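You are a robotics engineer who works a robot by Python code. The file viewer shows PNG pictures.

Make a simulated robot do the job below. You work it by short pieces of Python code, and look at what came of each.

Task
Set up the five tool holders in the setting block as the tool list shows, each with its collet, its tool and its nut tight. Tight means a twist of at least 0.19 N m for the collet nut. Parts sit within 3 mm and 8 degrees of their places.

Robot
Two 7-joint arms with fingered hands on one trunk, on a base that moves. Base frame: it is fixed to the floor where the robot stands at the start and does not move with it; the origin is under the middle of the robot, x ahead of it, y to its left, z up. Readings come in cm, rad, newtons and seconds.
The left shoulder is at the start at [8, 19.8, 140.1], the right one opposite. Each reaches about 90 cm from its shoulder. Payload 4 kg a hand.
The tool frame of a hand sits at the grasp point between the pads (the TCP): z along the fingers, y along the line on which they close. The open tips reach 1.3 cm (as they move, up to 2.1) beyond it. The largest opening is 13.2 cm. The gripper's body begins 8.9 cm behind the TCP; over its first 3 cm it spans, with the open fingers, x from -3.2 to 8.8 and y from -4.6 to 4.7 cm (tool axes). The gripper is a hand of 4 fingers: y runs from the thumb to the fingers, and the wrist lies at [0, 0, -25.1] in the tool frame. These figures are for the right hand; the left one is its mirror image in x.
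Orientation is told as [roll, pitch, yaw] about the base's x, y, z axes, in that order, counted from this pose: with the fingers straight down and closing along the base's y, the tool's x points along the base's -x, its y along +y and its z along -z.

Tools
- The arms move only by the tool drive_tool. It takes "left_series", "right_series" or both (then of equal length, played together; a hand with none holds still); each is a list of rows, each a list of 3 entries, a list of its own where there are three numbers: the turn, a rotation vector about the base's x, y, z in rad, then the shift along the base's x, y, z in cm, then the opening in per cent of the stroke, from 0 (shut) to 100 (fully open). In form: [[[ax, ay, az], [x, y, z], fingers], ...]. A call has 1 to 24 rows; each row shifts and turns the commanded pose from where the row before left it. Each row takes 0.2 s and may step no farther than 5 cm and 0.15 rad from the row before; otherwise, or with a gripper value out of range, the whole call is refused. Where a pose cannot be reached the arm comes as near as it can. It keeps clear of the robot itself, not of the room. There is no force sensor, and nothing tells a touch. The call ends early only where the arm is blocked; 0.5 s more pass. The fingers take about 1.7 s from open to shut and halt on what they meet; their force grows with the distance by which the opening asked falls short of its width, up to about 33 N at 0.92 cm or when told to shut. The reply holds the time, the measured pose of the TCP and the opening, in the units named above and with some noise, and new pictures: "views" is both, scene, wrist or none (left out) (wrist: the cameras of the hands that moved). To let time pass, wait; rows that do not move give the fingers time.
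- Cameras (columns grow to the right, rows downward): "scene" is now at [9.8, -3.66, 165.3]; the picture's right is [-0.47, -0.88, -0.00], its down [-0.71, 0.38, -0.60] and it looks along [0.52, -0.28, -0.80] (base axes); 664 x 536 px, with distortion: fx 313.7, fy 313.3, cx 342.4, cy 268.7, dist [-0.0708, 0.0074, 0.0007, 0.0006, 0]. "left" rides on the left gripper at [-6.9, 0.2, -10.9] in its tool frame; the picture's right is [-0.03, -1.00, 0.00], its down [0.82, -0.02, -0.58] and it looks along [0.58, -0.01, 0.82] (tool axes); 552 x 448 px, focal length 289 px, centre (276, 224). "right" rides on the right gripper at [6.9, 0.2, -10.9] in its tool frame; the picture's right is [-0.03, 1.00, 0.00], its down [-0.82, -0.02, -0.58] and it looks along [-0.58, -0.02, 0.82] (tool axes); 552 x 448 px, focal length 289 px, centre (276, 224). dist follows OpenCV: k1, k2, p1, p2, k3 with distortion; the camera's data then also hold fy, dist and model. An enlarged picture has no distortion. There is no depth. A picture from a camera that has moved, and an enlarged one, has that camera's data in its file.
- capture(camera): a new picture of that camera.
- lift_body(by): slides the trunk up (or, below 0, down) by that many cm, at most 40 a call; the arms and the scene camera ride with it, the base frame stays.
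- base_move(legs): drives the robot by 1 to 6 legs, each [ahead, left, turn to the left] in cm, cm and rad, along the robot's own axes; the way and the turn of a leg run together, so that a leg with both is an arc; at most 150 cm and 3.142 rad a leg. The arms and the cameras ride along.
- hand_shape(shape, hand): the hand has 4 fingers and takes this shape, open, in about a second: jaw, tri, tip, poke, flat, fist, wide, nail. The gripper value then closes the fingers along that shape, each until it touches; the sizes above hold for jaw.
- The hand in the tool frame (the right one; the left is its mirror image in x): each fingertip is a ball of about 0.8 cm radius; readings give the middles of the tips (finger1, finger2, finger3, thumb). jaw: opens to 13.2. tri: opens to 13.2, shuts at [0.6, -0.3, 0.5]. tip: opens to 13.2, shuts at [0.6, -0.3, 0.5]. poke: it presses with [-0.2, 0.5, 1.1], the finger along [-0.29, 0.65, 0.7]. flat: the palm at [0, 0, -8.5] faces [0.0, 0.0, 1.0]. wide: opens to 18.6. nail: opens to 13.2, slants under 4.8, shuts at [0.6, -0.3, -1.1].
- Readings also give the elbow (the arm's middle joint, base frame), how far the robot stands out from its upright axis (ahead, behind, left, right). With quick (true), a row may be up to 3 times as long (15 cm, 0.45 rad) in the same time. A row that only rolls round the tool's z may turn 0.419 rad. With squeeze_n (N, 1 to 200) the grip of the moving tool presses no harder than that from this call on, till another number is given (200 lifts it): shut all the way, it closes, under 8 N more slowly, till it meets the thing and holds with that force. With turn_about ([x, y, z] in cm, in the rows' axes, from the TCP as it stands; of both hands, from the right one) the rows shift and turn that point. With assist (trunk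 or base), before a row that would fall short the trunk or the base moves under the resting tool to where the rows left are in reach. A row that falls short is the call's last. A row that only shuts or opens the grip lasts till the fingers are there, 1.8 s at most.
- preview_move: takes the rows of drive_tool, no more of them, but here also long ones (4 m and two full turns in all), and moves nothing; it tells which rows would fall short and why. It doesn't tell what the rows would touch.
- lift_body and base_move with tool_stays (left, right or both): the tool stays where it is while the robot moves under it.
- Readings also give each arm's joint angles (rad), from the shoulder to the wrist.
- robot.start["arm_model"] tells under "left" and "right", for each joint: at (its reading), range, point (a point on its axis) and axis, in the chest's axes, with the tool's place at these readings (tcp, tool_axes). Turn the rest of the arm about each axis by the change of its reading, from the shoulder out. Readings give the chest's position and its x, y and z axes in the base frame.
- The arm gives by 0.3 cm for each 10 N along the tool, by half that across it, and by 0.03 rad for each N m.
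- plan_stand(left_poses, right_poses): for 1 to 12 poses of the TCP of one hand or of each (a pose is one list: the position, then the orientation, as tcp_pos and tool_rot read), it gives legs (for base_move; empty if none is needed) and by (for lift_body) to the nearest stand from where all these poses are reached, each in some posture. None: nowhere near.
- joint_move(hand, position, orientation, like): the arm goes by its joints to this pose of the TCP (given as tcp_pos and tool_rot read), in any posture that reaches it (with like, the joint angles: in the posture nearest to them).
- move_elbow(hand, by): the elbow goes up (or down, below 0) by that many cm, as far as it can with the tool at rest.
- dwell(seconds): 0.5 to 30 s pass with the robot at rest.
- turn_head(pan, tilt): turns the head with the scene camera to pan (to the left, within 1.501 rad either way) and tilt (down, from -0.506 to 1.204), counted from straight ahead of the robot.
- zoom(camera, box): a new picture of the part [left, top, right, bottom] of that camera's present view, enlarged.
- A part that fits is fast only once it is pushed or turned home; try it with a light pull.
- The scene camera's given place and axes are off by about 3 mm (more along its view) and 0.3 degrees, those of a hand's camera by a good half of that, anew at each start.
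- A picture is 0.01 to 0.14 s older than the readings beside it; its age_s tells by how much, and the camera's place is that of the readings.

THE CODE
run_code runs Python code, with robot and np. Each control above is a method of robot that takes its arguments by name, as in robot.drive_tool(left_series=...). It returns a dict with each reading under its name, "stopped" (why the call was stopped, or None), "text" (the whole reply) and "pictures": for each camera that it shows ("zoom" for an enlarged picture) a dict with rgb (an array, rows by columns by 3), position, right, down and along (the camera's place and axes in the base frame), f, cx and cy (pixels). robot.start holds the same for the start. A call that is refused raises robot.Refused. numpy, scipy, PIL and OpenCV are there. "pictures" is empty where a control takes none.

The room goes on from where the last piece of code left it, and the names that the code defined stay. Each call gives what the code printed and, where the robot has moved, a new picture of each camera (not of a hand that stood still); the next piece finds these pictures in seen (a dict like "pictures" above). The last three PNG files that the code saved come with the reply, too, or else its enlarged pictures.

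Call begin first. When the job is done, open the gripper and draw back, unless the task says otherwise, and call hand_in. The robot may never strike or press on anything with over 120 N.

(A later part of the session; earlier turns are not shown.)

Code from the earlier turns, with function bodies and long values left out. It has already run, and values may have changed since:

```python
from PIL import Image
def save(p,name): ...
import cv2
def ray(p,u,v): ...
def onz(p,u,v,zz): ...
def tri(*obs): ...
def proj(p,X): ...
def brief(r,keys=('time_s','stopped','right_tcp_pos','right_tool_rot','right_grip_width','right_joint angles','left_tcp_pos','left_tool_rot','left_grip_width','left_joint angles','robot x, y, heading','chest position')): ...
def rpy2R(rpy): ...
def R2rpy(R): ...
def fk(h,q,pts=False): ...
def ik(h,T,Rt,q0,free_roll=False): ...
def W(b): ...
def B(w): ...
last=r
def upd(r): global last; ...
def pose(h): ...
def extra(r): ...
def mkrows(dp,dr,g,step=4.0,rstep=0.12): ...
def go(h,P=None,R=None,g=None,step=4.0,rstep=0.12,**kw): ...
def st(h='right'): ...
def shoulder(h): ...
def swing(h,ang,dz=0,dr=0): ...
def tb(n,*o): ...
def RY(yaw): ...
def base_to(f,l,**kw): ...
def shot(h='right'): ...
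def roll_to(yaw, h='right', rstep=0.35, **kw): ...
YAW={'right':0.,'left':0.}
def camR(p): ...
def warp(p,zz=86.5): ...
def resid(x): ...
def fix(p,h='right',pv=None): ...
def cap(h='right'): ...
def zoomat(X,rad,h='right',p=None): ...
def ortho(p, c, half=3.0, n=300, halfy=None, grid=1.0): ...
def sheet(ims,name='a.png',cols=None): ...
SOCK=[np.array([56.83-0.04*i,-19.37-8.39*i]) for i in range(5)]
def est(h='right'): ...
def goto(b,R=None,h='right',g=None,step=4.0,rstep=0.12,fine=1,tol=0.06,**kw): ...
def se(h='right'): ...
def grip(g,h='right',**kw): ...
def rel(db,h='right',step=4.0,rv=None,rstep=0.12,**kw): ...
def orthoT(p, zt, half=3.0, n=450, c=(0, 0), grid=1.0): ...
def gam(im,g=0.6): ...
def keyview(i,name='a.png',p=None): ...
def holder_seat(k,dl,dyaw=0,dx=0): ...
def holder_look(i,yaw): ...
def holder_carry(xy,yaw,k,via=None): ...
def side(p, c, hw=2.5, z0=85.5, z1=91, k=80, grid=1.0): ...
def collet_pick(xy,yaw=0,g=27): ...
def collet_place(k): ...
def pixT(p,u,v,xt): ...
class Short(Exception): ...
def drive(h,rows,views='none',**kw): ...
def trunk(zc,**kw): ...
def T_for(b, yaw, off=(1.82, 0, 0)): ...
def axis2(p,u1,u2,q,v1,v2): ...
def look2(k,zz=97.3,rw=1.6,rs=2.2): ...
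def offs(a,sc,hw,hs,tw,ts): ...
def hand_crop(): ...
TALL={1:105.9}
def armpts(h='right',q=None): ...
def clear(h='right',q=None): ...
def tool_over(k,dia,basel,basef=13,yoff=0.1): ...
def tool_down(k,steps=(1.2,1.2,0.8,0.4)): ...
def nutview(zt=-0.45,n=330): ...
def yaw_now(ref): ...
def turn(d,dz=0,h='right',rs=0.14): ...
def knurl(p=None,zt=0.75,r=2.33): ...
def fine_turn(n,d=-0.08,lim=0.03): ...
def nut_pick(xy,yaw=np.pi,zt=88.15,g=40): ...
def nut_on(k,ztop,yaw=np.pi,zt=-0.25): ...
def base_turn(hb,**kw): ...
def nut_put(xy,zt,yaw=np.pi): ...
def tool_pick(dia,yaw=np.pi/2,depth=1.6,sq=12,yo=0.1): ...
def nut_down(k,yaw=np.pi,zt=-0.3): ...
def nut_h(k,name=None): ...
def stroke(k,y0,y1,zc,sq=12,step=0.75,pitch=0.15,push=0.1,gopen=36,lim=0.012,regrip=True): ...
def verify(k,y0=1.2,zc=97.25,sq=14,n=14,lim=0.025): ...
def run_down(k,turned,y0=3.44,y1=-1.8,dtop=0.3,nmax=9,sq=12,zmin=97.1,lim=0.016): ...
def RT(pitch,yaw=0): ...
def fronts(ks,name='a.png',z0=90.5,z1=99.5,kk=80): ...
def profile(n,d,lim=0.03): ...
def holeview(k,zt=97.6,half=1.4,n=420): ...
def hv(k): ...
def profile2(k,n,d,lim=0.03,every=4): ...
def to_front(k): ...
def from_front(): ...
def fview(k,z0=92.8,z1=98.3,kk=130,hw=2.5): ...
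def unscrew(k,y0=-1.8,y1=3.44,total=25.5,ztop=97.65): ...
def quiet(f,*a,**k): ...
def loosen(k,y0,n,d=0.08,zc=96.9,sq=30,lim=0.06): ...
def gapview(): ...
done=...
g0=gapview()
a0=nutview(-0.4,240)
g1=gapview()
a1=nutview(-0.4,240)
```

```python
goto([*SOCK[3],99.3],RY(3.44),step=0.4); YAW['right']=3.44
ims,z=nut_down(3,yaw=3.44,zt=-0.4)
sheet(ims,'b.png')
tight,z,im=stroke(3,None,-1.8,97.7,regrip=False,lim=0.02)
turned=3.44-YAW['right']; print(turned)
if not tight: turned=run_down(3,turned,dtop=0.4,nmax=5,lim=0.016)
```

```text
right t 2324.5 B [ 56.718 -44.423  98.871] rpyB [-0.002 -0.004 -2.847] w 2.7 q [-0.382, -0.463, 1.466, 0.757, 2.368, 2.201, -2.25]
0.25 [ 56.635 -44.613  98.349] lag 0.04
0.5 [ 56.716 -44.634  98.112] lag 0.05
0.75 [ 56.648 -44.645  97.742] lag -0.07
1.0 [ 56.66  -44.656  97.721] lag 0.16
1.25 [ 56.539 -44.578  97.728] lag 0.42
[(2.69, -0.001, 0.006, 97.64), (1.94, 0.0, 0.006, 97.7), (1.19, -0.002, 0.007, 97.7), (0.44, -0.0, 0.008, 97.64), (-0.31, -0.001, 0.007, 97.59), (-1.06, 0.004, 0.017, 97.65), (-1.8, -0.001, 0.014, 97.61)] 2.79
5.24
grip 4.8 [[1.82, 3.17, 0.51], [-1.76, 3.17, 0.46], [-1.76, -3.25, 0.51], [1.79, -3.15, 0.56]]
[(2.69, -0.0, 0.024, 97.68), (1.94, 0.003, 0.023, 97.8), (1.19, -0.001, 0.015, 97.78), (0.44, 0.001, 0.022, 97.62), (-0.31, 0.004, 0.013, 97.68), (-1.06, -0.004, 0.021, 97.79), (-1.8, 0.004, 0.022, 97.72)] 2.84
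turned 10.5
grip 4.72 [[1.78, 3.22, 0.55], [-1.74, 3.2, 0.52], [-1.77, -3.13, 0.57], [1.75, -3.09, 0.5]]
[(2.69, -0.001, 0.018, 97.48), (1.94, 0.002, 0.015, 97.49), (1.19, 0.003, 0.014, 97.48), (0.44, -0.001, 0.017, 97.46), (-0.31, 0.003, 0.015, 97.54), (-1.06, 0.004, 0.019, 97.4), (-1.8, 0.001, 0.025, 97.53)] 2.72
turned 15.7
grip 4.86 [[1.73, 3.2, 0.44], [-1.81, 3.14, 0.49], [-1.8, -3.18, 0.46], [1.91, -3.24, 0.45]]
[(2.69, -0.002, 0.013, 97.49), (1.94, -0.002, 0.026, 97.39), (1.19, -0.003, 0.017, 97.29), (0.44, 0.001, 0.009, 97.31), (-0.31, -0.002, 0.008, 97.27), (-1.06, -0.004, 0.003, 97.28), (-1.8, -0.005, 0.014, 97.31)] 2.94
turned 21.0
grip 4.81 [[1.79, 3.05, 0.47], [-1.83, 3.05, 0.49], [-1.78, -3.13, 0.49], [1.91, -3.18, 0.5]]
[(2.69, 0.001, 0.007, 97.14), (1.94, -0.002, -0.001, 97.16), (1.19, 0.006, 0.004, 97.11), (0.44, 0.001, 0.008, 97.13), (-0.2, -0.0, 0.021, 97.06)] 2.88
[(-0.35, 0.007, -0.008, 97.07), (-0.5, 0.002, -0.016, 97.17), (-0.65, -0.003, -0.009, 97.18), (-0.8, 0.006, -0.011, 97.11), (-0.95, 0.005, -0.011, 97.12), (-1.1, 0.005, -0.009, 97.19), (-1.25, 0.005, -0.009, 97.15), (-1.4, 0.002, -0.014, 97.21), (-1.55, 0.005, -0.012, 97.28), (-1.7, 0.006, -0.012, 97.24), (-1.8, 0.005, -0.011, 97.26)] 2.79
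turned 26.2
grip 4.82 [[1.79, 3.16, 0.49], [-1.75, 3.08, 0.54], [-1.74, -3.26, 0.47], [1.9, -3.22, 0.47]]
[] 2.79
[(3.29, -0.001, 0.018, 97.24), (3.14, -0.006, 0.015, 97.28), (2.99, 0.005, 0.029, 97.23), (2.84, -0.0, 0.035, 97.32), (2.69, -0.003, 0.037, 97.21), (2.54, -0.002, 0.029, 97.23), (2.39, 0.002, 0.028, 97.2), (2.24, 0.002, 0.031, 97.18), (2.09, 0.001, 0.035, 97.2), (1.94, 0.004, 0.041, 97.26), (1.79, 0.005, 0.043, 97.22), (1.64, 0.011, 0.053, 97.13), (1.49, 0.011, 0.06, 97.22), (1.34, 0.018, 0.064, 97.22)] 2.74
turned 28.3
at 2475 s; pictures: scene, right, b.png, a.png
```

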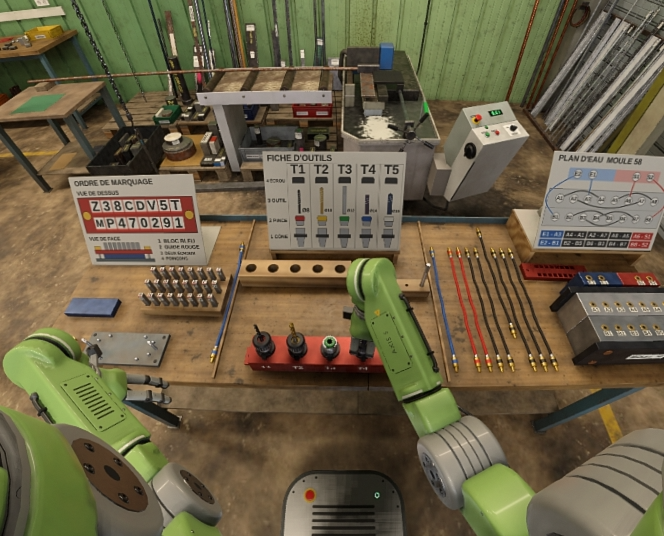

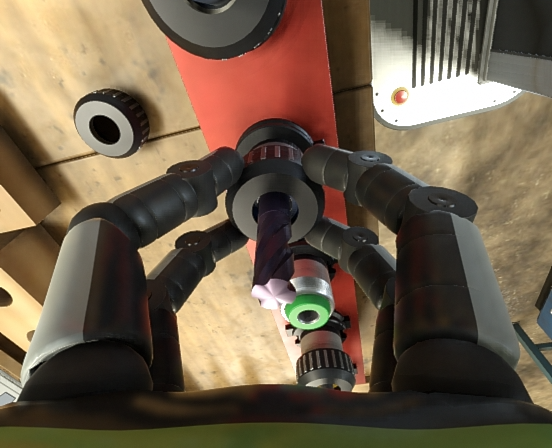

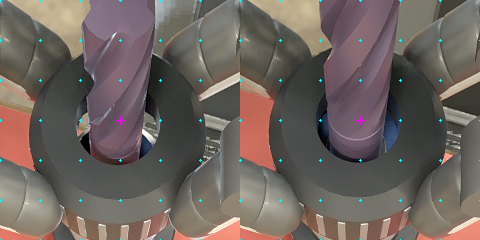

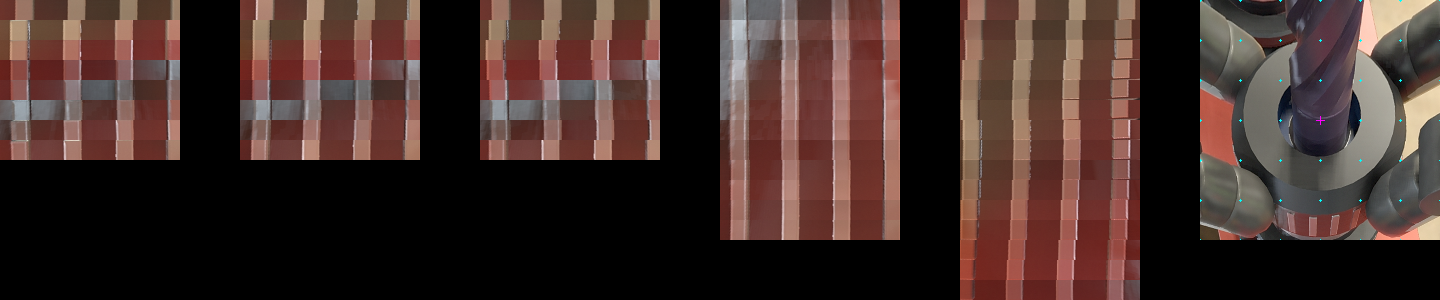

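```python
def pulltest(k,dia,lift=0.7,sq=14,yaw=0.0):
    g=int((dia/10+1.6)/13.2*100); top=TALL[k]
    goto([*SOCK[k],108.5],RY(yaw),g=g,fine=0,step=2.5); YAW['right']=yaw
    goto(T_for([*SOCK[k],top+2.5],yaw,(1.82,0.1,0)),RY(yaw),g=g,step=2.5)
    goto(T_for([*SOCK[k],top-1.2],yaw,(1.82,0.1,0)),RY(yaw),g=g,step=1.5); print(clear())
    grip(0,squeeze_n=sq); upd(robot.dwell(seconds=0.5))
    p=cap(); X=p['T']+p['Rt']@[2.8,0,top-1.2-95.0]; u,v=proj(p,X); box=[int(u-75),int(v-61),int(u+75),int(v+61)]
    def z(): return gam(robot.zoom(camera='right',box=box)['pictures']['zoom']['rgb'],.6)
    ims=[z()]; t,_,_=est(); print(B(t))
    rel([0,0,lift],step=0.15); ims.append(z()); t,_,_=est(); print(B(t),last['right_fingertips'])
    rel([0,0,-lift-0.25],step=0.15); ims.append(z()); t,_,_=est(); print(B(t))
    rel([0,0,0.25],step=0.15); grip(g); rel([0,0,108.5-top+1.2],step=2)
    return ims
grip(36); turn(0-YAW['right']); rel([0,0,11],step=2)
P4=pulltest(3,14); sheet(P4)
```

```text
grip 4.88 [[1.75, 3.17, 0.57], [-1.8, 3.18, 0.51], [-1.76, -3.22, 0.5], [1.82, -3.09, 0.54]]
({2: 26.4, 4: 23.1, 5: 22.7, 1: 33.0}, array([ 30.6, -55.3, 119.7]))
grip 0.58 [[1.78, 1.41, 0.5], [-1.8, 0.57, 0.6], [-1.8, -0.84, 0.51], [1.81, -1.37, 0.56]]
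[ 58.506 -44.559 101.18 ]
[ 58.508 -44.547 102.015] [[1.81, 1.2, 0.51], [-1.85, 0.45, 0.31], [-1.83, -0.57, 0.41], [1.8, -1.2, 0.51]]
[ 58.582 -44.482 101.121]
grip 3.03 [[1.79, 2.34, 0.5], [-1.71, 2.21, 0.51], [-1.8, -2.17, 0.49], [1.79, -2.28, 0.44]]
at 2492 s; pictures: scene, right, a.png
```

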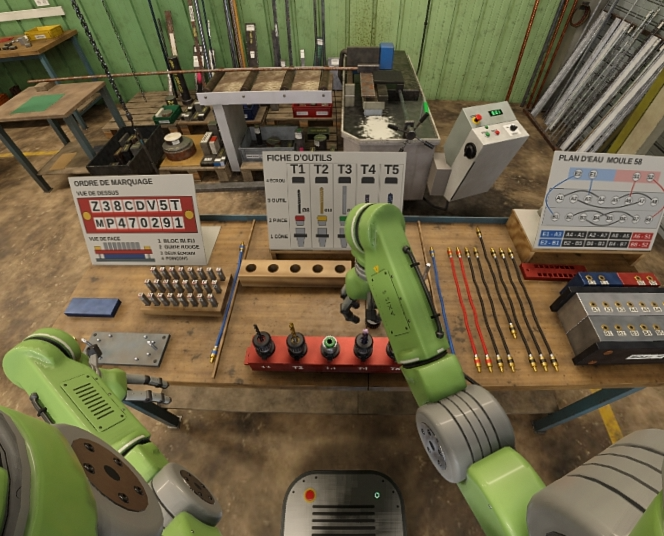

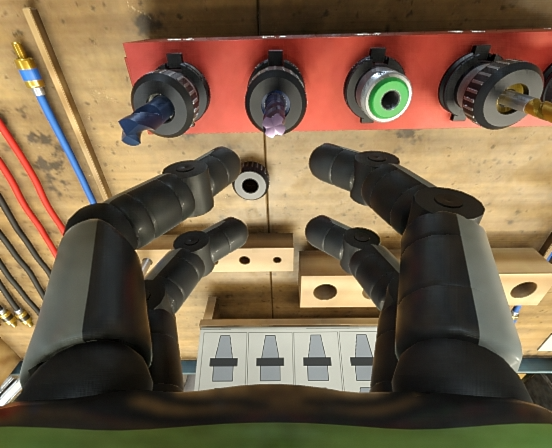

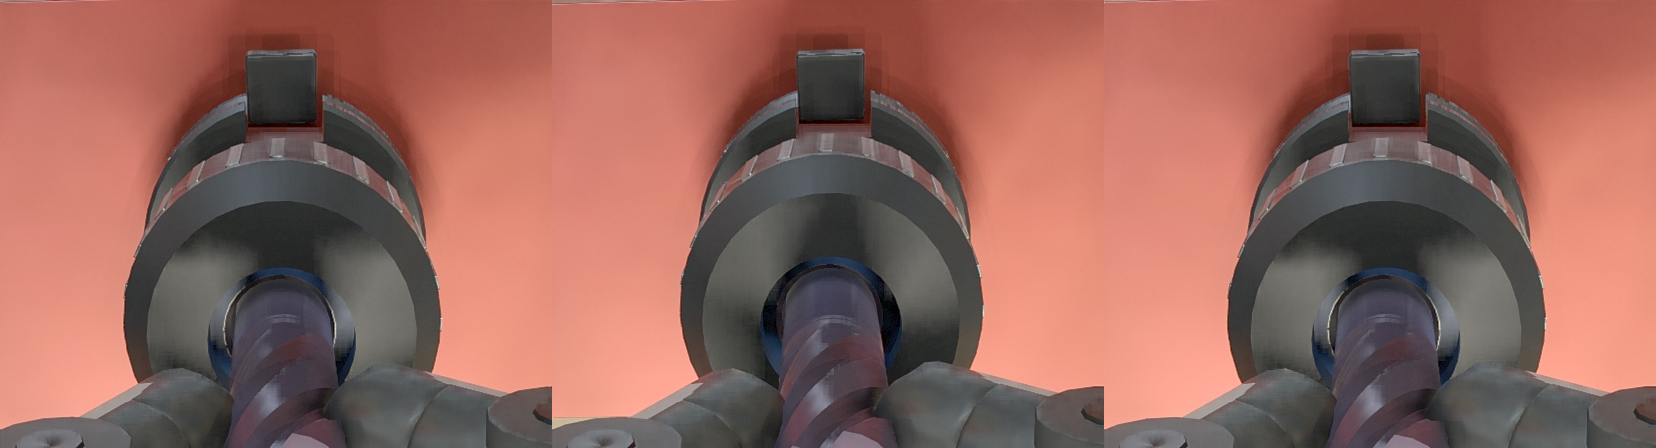

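```python
P5=pulltest(4,16); sheet(P5)
```

```text
({2: 33.4, 4: 26.0, 5: 23.1, 1: 40.8}, array([ 28.9, -58.2, 120.1]))
grip 0.98 [[1.81, 1.52, 0.51], [-1.78, 0.81, 0.58], [-1.83, -0.72, 0.66], [1.88, -1.7, 0.5]]
[ 58.48  -53.185 102.258]
[ 58.52  -53.174 103.047] [[1.85, 1.14, 0.46], [-1.84, 0.57, 0.39], [-1.75, -0.46, 0.36], [1.73, -1.32, 0.45]]
[ 58.491 -53.261 102.254]
grip 3.14 [[1.72, 2.35, 0.44], [-1.79, 2.25, 0.52], [-1.87, -2.32, 0.52], [1.78, -2.35, 0.51]]
at 2504 s; pictures: scene, right, a.png
```

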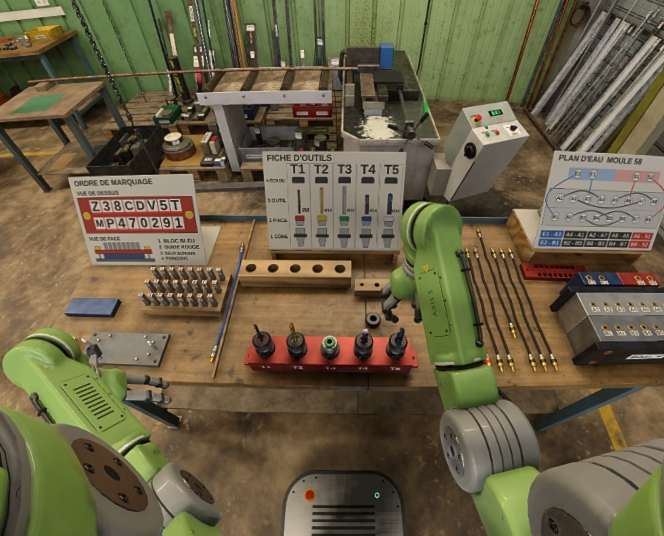

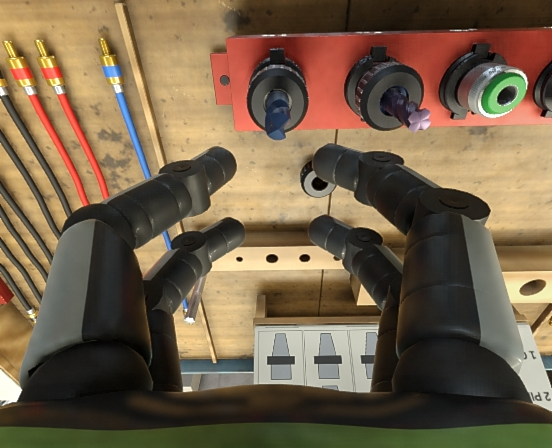

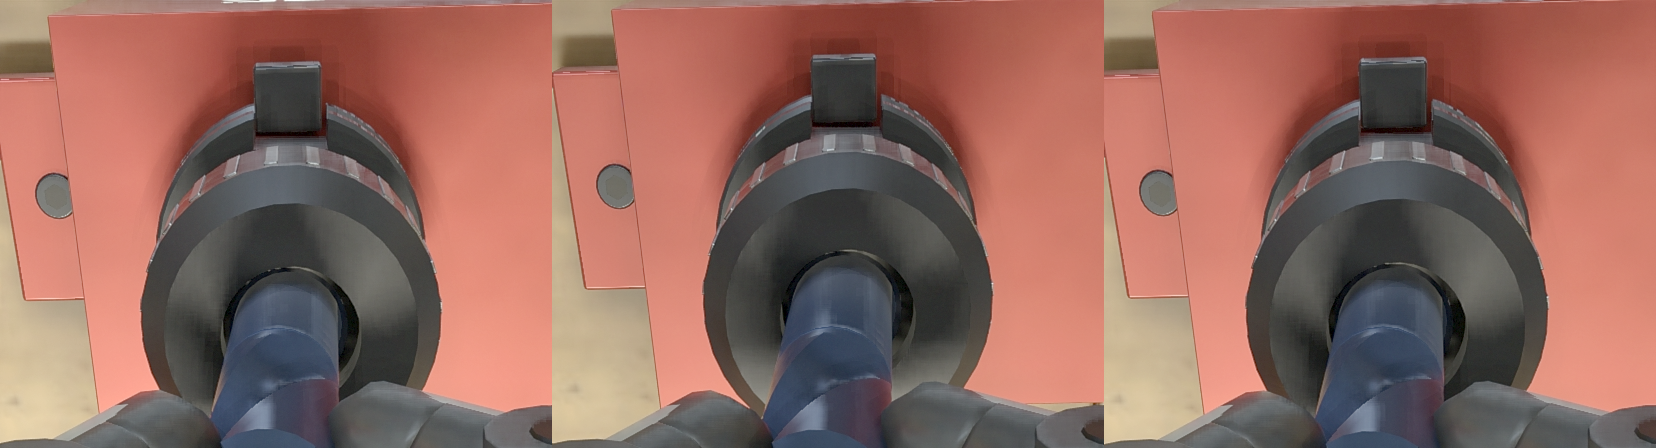

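```python
def unscrew2(k,n=6,z0=97.5,sq0=20):
    done=0
    for i in range(n):
        quiet(grip,36); turn(-1.8-YAW['right']); goto([*SOCK[k],min(z0+done*0.024,98.2)-0.4],RY(-1.8)); YAW['right']=-1.8
        drive('right',[[[0,0,0],[0,0,0],0]],squeeze_n=sq0 if i==0 else 12)
        turn(5.24,5.24*0.024+(0.25 if i==n-1 else 0)); done+=5.24; t,y,R=yaw_now(YAW['right']); print(round(done,1),B(t),round(y-YAW['right'],3))
    g0=gapview(); a0=nutview(-0.4,240)
    rel([0,0,0.5],step=0.15); se(); g1=gapview(); a1=nutview(-0.4,240)
    sheet([a0,a1,np.vstack([g0,g1])])
goto([*SOCK[3],108.5],RY(0),fine=0,g=36); goto([*SOCK[3],99],RY(0),fine=0,step=2); YAW['right']=0
unscrew2(3)
```

```text
5.2 [ 56.516 -44.564  97.182] -0.005

10.5 [ 56.757 -44.513  97.386] -0.001

15.7 [ 56.682 -44.625  97.31 ] -0.003

21.0 [ 56.667 -44.651  97.569] 0.003

26.2 [ 56.758 -44.578  97.626] 0.002

31.4 [ 56.662 -44.445  98.04 ] -0.003
right t 2627.6 B [ 56.697 -44.495  98.572] rpyB [-0.    -0.002 -2.85 ] w 2.78 q [-0.384, -0.475, 1.494, 0.707, 2.405, 2.138, -2.208]
at 2628 s; pictures: scene, right, a.png
```

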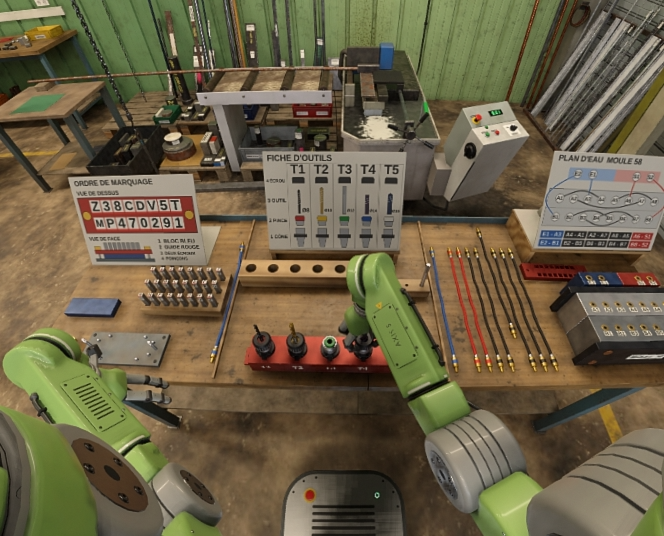

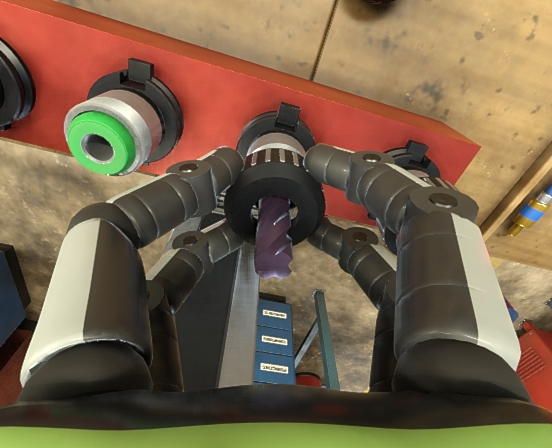

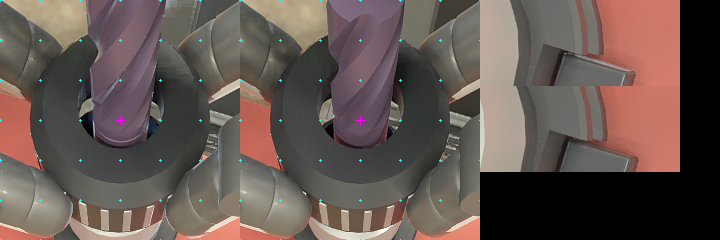

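```python
print(last['right_fingertips'])
ims=[nutview(-0.4,300)]
t0,_,_=est(); tot=0
for i in range(6):
    rel([0,0,-0.2],step=0.1); tot+=0.2; t,R,_=est(); lag=t[2]-(t0[2]-tot); print(round(tot,2),B(t),'lag',round(lag,2))
    if lag>0.15: break
ims.append(nutview(-0.4,300))
grip(36); ims.append(nutview(-0.4,300)); se()
sheet(ims)
```

```text
[[1.7, 1.99, 0.48], [-1.81, 2.12, 0.48], [-1.77, -2.19, 0.54], [1.8, -2.1, 0.52]]
0.2 [ 56.575 -44.458  98.26 ] lag -0.11
0.4 [ 56.641 -44.466  98.   ] lag -0.17
0.6 [ 56.688 -44.507  97.989] lag 0.02
0.8 [ 56.699 -44.585  97.6  ] lag -0.17
1.0 [ 56.705 -44.594  97.58 ] lag 0.01
1.2 [ 56.703 -44.564  97.479] lag 0.11
grip 4.7 [[1.83, 3.18, 0.55], [-1.83, 3.24, 0.48], [-1.75, -3.19, 0.46], [1.94, -3.12, 0.54]]
right t 2634.5 B [ 56.595 -44.555  97.292] rpyB [-0.001 -0.002 -2.85 ] w 4.7 q [-0.382, -0.468, 1.457, 0.712, 2.426, 2.103, -2.189]
at 2634 s; pictures: scene, right, a.png
```

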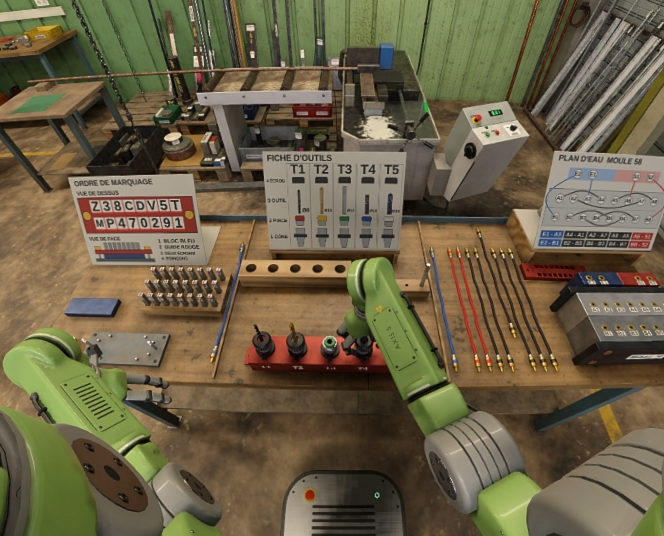

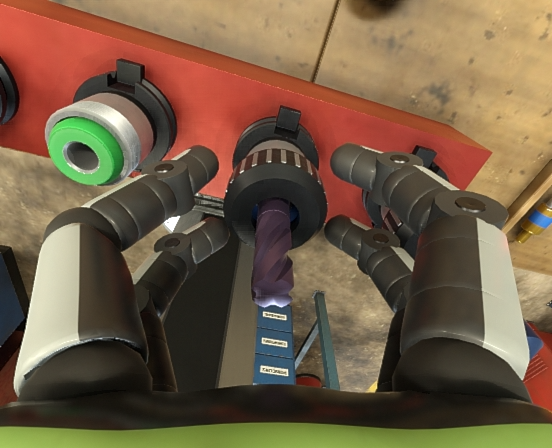

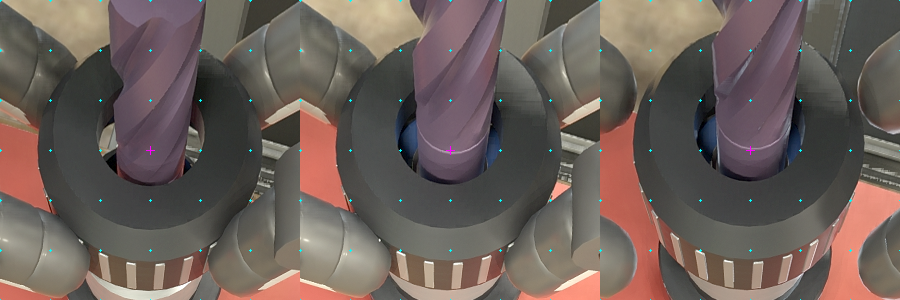

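```python
tight,z,im=stroke(3,3.44,-1.8,97.8,push=0.1,lim=0.02)
turned=3.44-YAW['right']; print(turned)
if not tight: turned=run_down(3,turned,dtop=0.4,nmax=4,lim=0.016)
```

```text
grip 4.68 [[1.83, 3.18, 0.55], [-1.83, 3.24, 0.48], [-1.75, -3.19, 0.46], [1.94, -3.12, 0.54]]
[(2.68, -0.0, -0.004, 97.62), (1.93, 0.001, -0.011, 97.67), (1.18, 0.007, -0.012, 97.65), (0.43, 0.006, -0.007, 97.59), (-0.32, 0.002, -0.006, 97.68), (-1.07, 0.005, -0.004, 97.57), (-1.8, 0.007, -0.003, 97.6)] 2.56
5.24
grip 4.73 [[1.82, 3.2, 0.58], [-1.76, 3.11, 0.63], [-1.79, -3.19, 0.53], [1.89, -3.23, 0.67]]
[(2.69, 0.001, 0.013, 97.73), (1.94, 0.001, 0.01, 97.69), (1.19, 0.003, 0.013, 97.64), (0.44, 0.001, 0.006, 97.72), (-0.31, 0.004, 0.012, 97.68), (-1.06, 0.001, 0.02, 97.64), (-1.8, -0.001, 0.019, 97.68)] 2.47
turned 10.5
grip 4.9 [[1.81, 3.16, 0.54], [-1.79, 3.31, 0.54], [-1.75, -3.26, 0.52], [1.81, -3.18, 0.52]]
[(2.69, -0.002, 0.011, 97.32), (1.94, -0.006, 0.019, 97.56), (1.19, -0.003, 0.008, 97.47), (0.44, -0.005, 0.017, 97.35), (-0.31, -0.003, 0.008, 97.41), (-1.06, -0.004, 0.006, 97.31), (-1.8, -0.004, 0.019, 97.33)] 3.0
turned 15.7
grip 4.77 [[1.77, 3.18, 0.46], [-1.91, 3.21, 0.5], [-1.74, -3.19, 0.48], [1.94, -3.24, 0.53]]
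[(2.69, 0.004, -0.012, 97.39), (1.94, 0.005, -0.023, 97.31), (1.19, 0.003, -0.024, 97.35), (0.44, 0.006, -0.01, 97.3), (-0.31, 0.004, -0.012, 97.33), (-1.06, 0.004, -0.009, 97.28), (-1.8, -0.0, -0.0, 97.24)] 2.79
turned 21.0
grip 4.76 [[1.78, 3.06, 0.48], [-1.77, 3.23, 0.51], [-1.83, -3.13, 0.6], [1.9, -3.2, 0.5]]
[(2.69, 0.001, 0.024, 97.26), (1.94, -0.001, 0.018, 97.26), (1.19, -0.001, -0.005, 97.24), (0.44, -0.001, -0.004, 97.21), (-0.2, 0.003, 0.005, 97.2)] 2.78
[(-0.35, -0.002, -0.009, 97.2), (-0.5, -0.007, -0.004, 97.14), (-0.65, -0.002, -0.003, 97.12), (-0.8, -0.007, -0.002, 97.21), (-0.95, -0.001, 0.001, 97.15), (-1.1, -0.001, 0.0, 97.19), (-1.25, -0.002, 0.002, 97.22), (-1.4, 0.0, 0.007, 97.32), (-1.55, -0.001, 0.009, 97.15), (-1.7, -0.0, 0.011, 97.12), (-1.8, -0.002, 0.014, 97.17)] 2.77
turned 26.2
at 2751 s; pictures: scene, right, a.png
```

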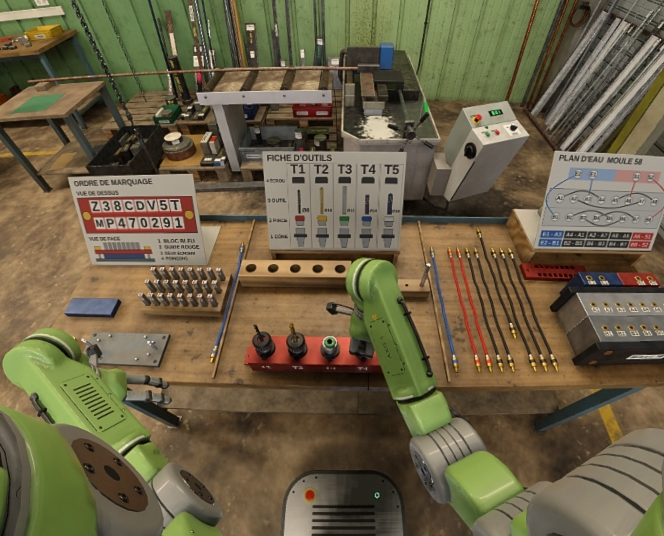

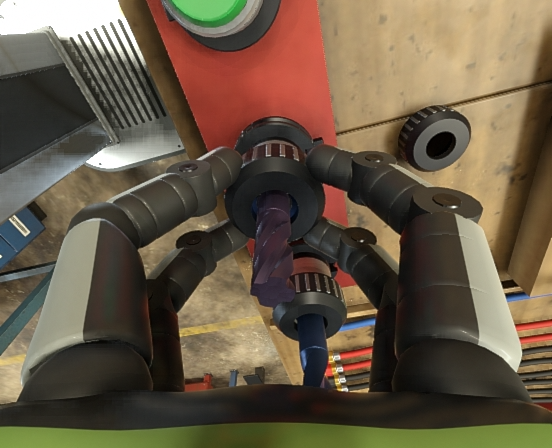

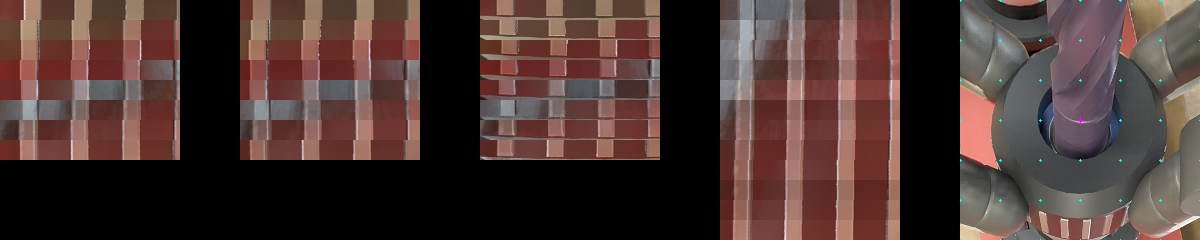

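```python
turned=run_down(3,turned,dtop=0.4,nmax=2,lim=0.016,zmin=97.2)
```

```text
grip 4.68 [[1.79, 3.16, 0.51], [-1.76, 3.08, 0.56], [-1.82, -3.24, 0.57], [1.84, -3.17, 0.52]]
[] 2.74
[(3.29, -0.002, 0.017, 97.06), (3.14, 0.004, 0.021, 97.11), (2.99, 0.005, 0.024, 97.14), (2.84, -0.003, 0.028, 97.03), (2.69, -0.003, 0.032, 97.06), (2.54, -0.001, 0.036, 97.06), (2.39, 0.007, 0.034, 96.99), (2.24, 0.001, 0.042, 97.07), (2.09, 0.005, 0.044, 97.13), (1.94, 0.009, 0.052, 97.16), (1.79, 0.006, 0.057, 96.98), (1.64, 0.009, 0.069, 97.14), (1.49, 0.01, 0.081, 97.04), (1.34, 0.015, 0.089, 97.12), (1.19, 0.016, 0.098, 96.96), (1.04, 0.018, 0.105, 97.11)] 2.68
turned 28.6
at 2776 s; pictures: scene, right, a.png
```

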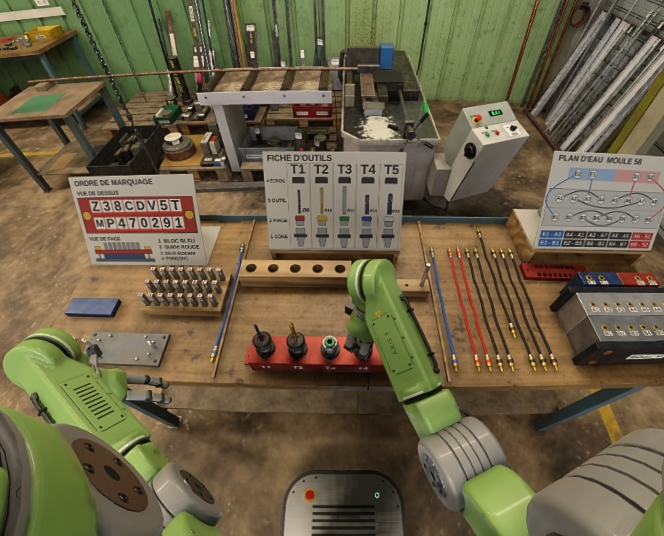

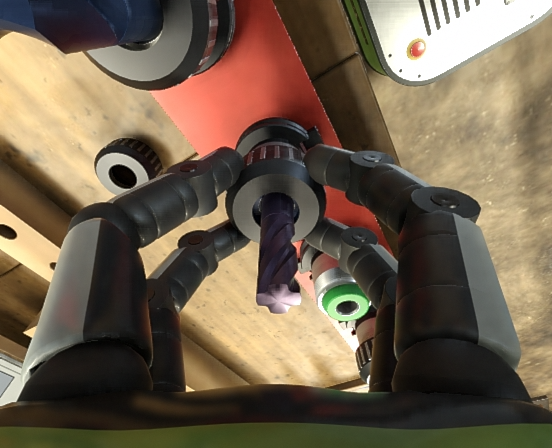

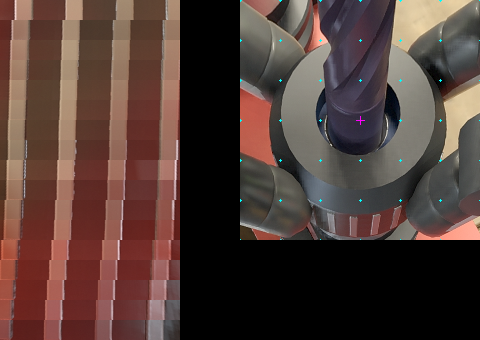

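```python
k=3; done=0
for i in range(6):
    y0=-1.8 if i else -1.8
    quiet(grip,36); turn(y0-YAW['right']); goto([*SOCK[k],min(97.5+done*0.024,98.2)-0.4],RY(y0)); YAW['right']=y0
    drive('right',[[[0,0,0],[0,0,0],0]],squeeze_n=20 if i==0 else 12)
    turn(5.24,5.24*0.024); done+=5.24; t,y,R=yaw_now(YAW['right']); print(round(done,1),B(t),round(y-YAW['right'],3))
quiet(grip,36); turn(1.94-YAW['right']); goto([*SOCK[k],97.8],RY(1.94)); YAW['right']=1.94
a0=nutview(-0.4,240)
drive('right',[[[0,0,0],[0,0,0],0]],squeeze_n=12); g0=gapview()
rel([0,0,0.6],step=0.15); g1=gapview(); a1=nutview(-0.4,240); se()
turn(1.5); se()
sheet([a0,a1,nutview(-0.4,240),np.vstack([g0,g1])])
```

```text
5.2 [ 56.688 -44.676  97.014] 0.013

10.5 [ 56.725 -44.607  97.331] 0.005

15.7 [ 56.906 -44.535  97.389] 0.012

21.0 [ 56.699 -44.558  97.447] -0.009

26.2 [ 56.796 -44.473  97.625] 0.001

31.4 [ 56.76  -44.537  97.711] 0.004

right t 2904.9 B [ 56.68  -44.497  98.242] rpyB [0.    0.004 1.945] w 2.91 q [-0.387, -0.4, 1.271, 0.937, 2.314, 2.274, -0.801]
right t 2907.5 B [ 56.791 -44.439  98.243] rpyB [-0.    -0.003 -2.844] w 2.81 q [-0.384, -0.471, 1.489, 0.702, 2.405, 2.133, -2.211]
at 2908 s; pictures: scene, right, a.png
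```

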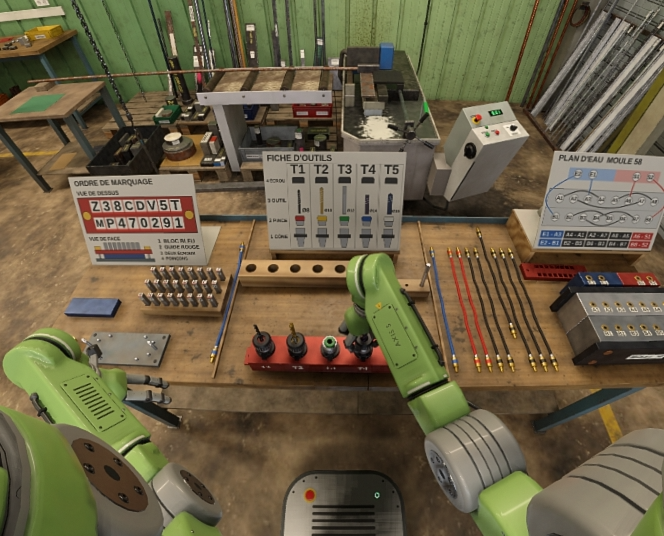

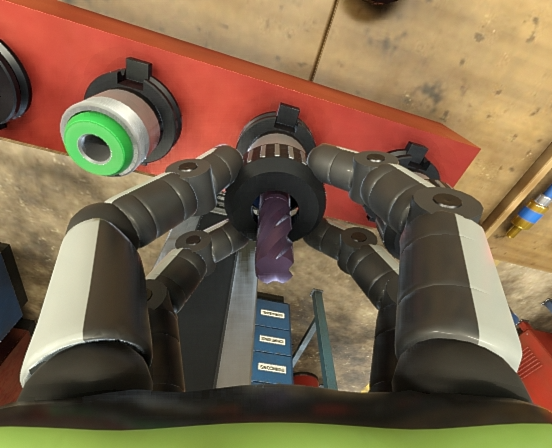

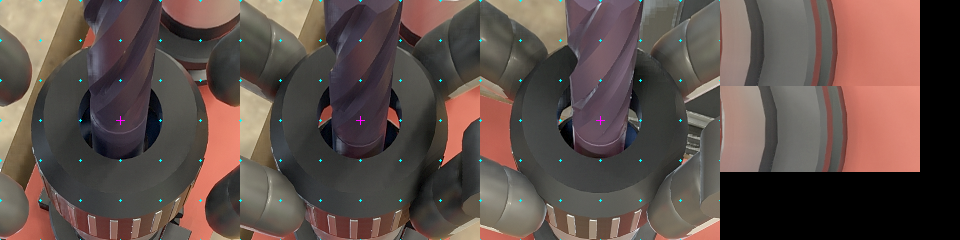

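```python
goto([*SOCK[3],99.3],RY(3.44),step=0.4); YAW['right']=3.44
ims,z=nut_down(3,yaw=3.44,zt=-0.4)
sheet(ims,'b.png')
tight,z,im=stroke(3,None,-1.8,97.7,regrip=False,lim=0.02)
turned=3.44-YAW['right']; print(turned)
if not tight: turned=run_down(3,turned,dtop=0.4,nmax=4,lim=0.016)
```

```text
right t 2911.3 B [ 56.817 -44.492  99.032] rpyB [ 0.005  0.001 -2.848] w 2.81 q [-0.386, -0.468, 1.477, 0.752, 2.363, 2.194, -2.244]
0.25 [ 56.778 -44.609  98.395] lag -0.06
0.5 [ 56.718 -44.528  98.125] lag -0.08
0.75 [ 56.757 -44.511  98.001] lag 0.04
1.0 [ 56.737 -44.522  97.647] lag -0.06
1.25 [ 56.668 -44.503  97.692] lag 0.23
1.5 [ 56.654 -44.505  97.55 ] lag 0.34
[(2.69, 0.004, 0.005, 97.58), (1.94, 0.002, 0.005, 97.56), (1.19, 0.006, 0.001, 97.54), (0.44, 0.009, 0.009, 97.51), (-0.31, 0.005, 0.021, 97.49), (-1.06, 0.003, 0.034, 97.42), (-1.8, 0.004, 0.032, 97.54)] 2.93
5.24
grip 4.79 [[1.79, 3.11, 0.49], [-1.78, 3.16, 0.45], [-1.79, -3.23, 0.6], [1.97, -3.1, 0.46]]
[(2.69, -0.001, 0.007, 97.49), (1.94, 0.002, 0.003, 97.59), (1.19, -0.003, -0.003, 97.52), (0.44, -0.0, 0.001, 97.54), (-0.31, -0.002, 0.017, 97.42), (-1.06, 0.001, 0.008, 97.5), (-1.8, -0.001, 0.021, 97.46)] 2.82
turned 10.5
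grip 4.7 [[1.8, 3.22, 0.55], [-1.77, 3.22, 0.54], [-1.81, -3.25, 0.56], [1.82, -3.22, 0.57]]
[(2.69, -0.006, 0.018, 97.52), (1.94, -0.002, 0.034, 97.53), (1.19, -0.003, 0.047, 97.52), (0.44, 0.001, 0.041, 97.42), (-0.31, -0.003, 0.055, 97.49), (-1.06, 0.004, 0.034, 97.57), (-1.8, 0.001, 0.037, 97.48)] 2.65
turned 15.7
grip 4.83 [[1.83, 3.2, 0.52], [-1.78, 3.25, 0.51], [-1.78, -3.22, 0.48], [1.91, -3.17, 0.42]]
[(2.7, -0.003, -0.005, 97.34), (1.95, -0.004, -0.015, 97.33), (1.2, -0.008, -0.024, 97.43), (0.45, -0.004, -0.027, 97.3), (-0.3, -0.003, -0.018, 97.37), (-1.05, -0.003, -0.01, 97.28), (-1.8, -0.009, 0.015, 97.38)] 2.84
turned 21.0
grip 4.62 [[1.81, 3.12, 0.48], [-1.79, 3.14, 0.57], [-1.8, -3.05, 0.49], [1.91, -3.22, 0.46]]
[(2.69, -0.001, 0.002, 97.24), (1.94, 0.001, 0.006, 97.17), (1.19, 0.001, 0.012, 97.24), (0.44, 0.002, 0.023, 97.16), (-0.2, -0.002, 0.024, 97.23)] 2.65
[(-0.35, 0.003, 0.005, 97.27), (-0.5, 0.002, 0.007, 97.28), (-0.65, 0.009, 0.005, 97.18), (-0.8, 0.006, 0.002, 97.15), (-0.95, 0.0, -0.001, 97.13), (-1.1, 0.005, -0.001, 97.14), (-1.25, 0.006, -0.0, 97.2), (-1.4, 0.006, 0.004, 97.18), (-1.55, 0.008, 0.003, 97.24), (-1.7, 0.004, -0.001, 97.18), (-1.8, 0.006, 0.001, 97.21)] 2.61
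turned 26.2
at 3036 s; pictures: scene, right, b.png, a.png
```

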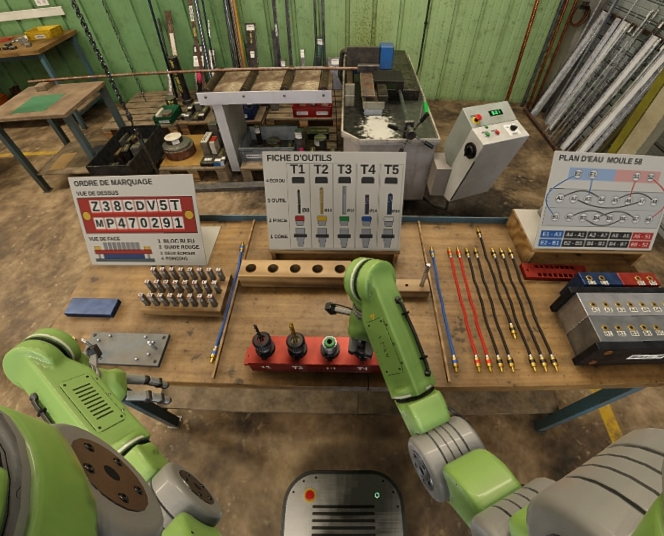

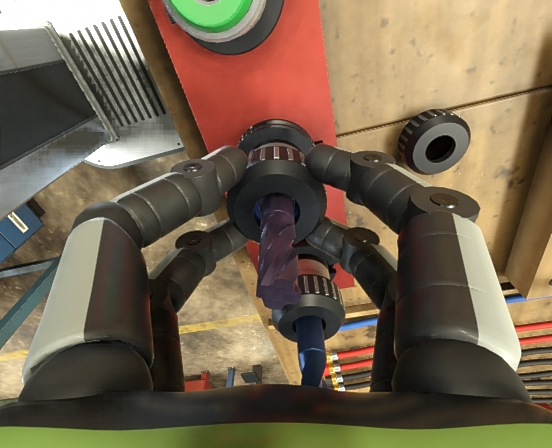

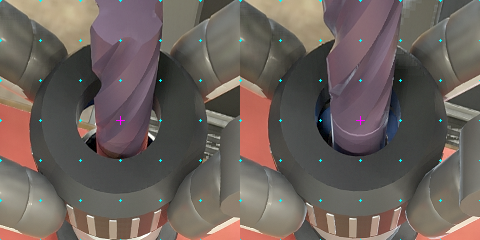

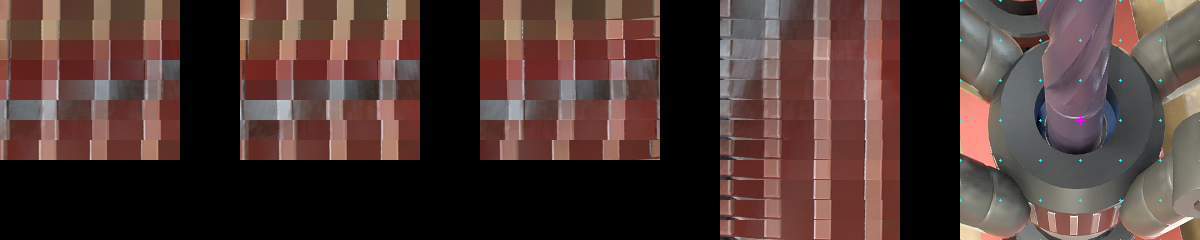

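```python
def holderpull(k,lift=0.7,zc=97.2):
    goto([*SOCK[k],zc],RY(0),step=2); YAW['right']=0
    drive('right',[[[0,0,0],[0,0,0],0]],squeeze_n=16)
    p=cap(); X=W([SOCK[k][0]-2.3,SOCK[k][1],92.3]); u,v=proj(p,X); box=[int(u-46),int(v-37),int(u+46),int(v+37)]
    def z(): return gam(cv2.resize(robot.zoom(camera='right',box=box)['pictures']['zoom']['rgb'],None,fx=.7,fy=.7),.6)
    ims=[z()]; t,_,_=est(); zs=[t[2]]
    for i in range(2):
        rel([0,0,lift/2],step=0.1); ims.append(z()); t,_,_=est(); zs.append(t[2])
    rel([0,0,-lift-0.2],step=0.1); ims.append(z()); t,_,_=est(); zs.append(t[2]); print(np.round(zs,2))
    rel([0,0,0.2],step=0.1); quiet(grip,36)
    return np.hstack(ims)
grip(36); turn(0-YAW['right'])
H4=holderpull(3)
rel([0,0,11],step=2); goto([*SOCK[4],108.3],RY(0),fine=0); goto([*SOCK[4],99.5],RY(0),fine=0,step=2)
H5=holderpull(4)
rel([0,0,11],step=2)
Image.fromarray(np.vstack([H4,H5])).save('a.png')
```

```text
grip 4.79 [[1.82, 3.2, 0.53], [-1.85, 3.24, 0.45], [-1.8, -3.17, 0.45], [1.74, -3.26, 0.48]]
[97.21 97.19 97.71 97.26]

[97.17 97.23 97.6  97.17]
at 3064 s; pictures: scene, right, a.png
```

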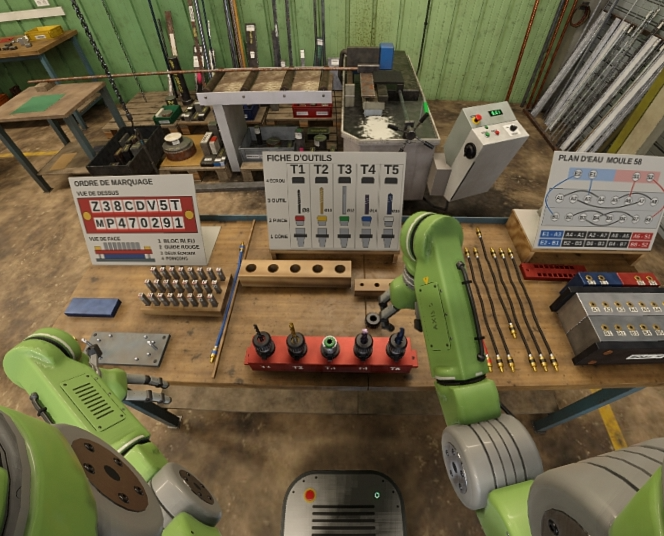

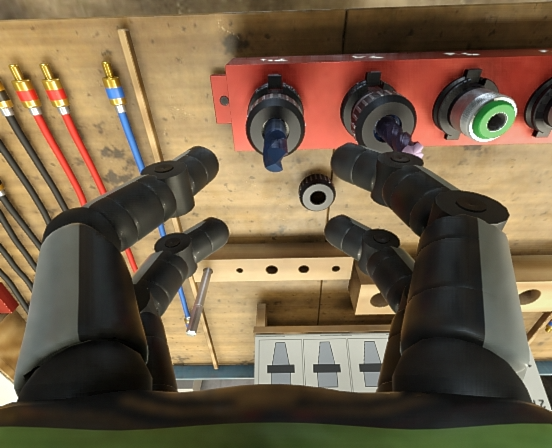

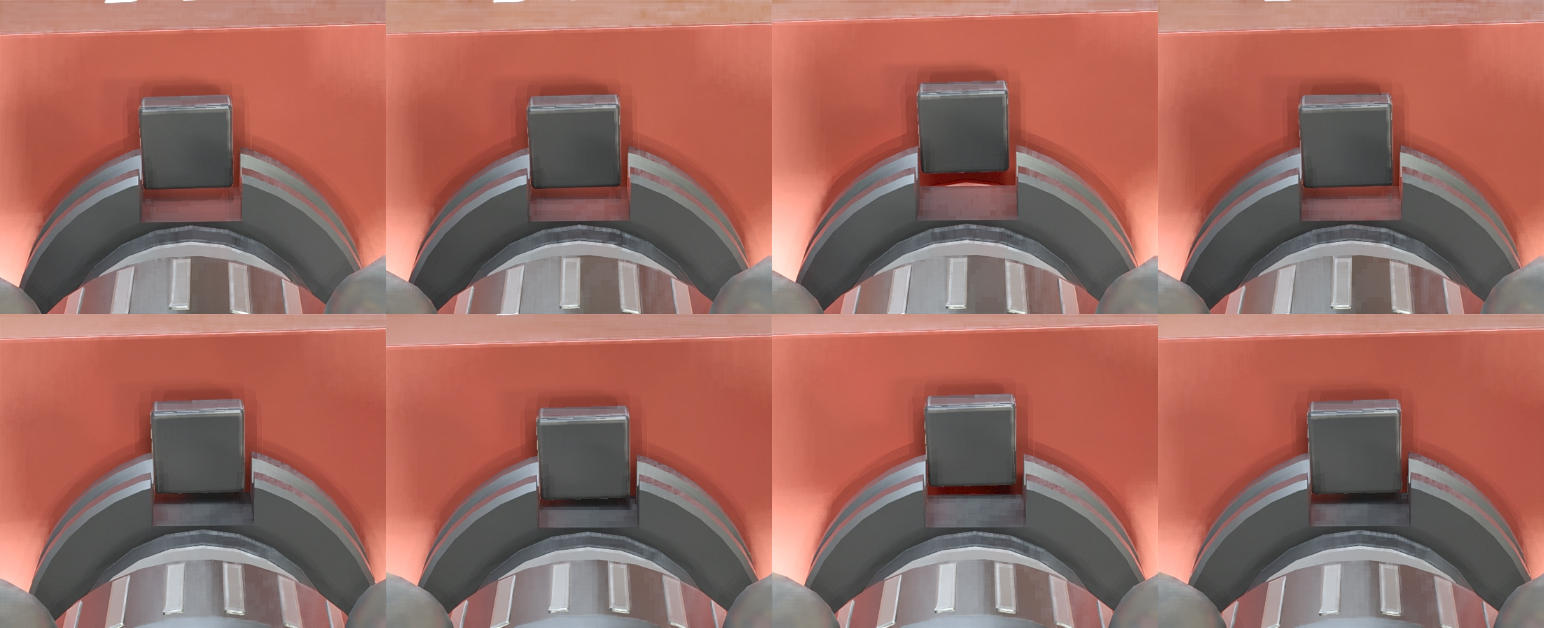

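```python
def holeviews(k,z=98.0,yaws=(0,np.pi)):
    goto([*SOCK[k],108.5],RY(0),fine=0,g=40); YAW['right']=0
    goto([*SOCK[k],z],RY(0),step=2,fine=0); out=[]
    for y in yaws:
        if abs(y-YAW['right'])>.01: turn(y-YAW['right'])
        goto([*SOCK[k],z],RY(y)); YAW['right']=y
        p=cap(); q=zoomat(W([*SOCK[k],97.4]),1.5,p=p); out.append(q)
    turn(0-YAW['right']); rel([0,0,108.5-z],step=2)
    return out
HV={}
HV[4]=holeviews(4); HV[3]=holeviews(3)
Image.fromarray(np.vstack([np.hstack([gam(q['rgb'],.55) for q in HV[k]]) for k in (3,4)])).save('a.png')
```

```text
at 3098 s; pictures: scene, right, a.png
```

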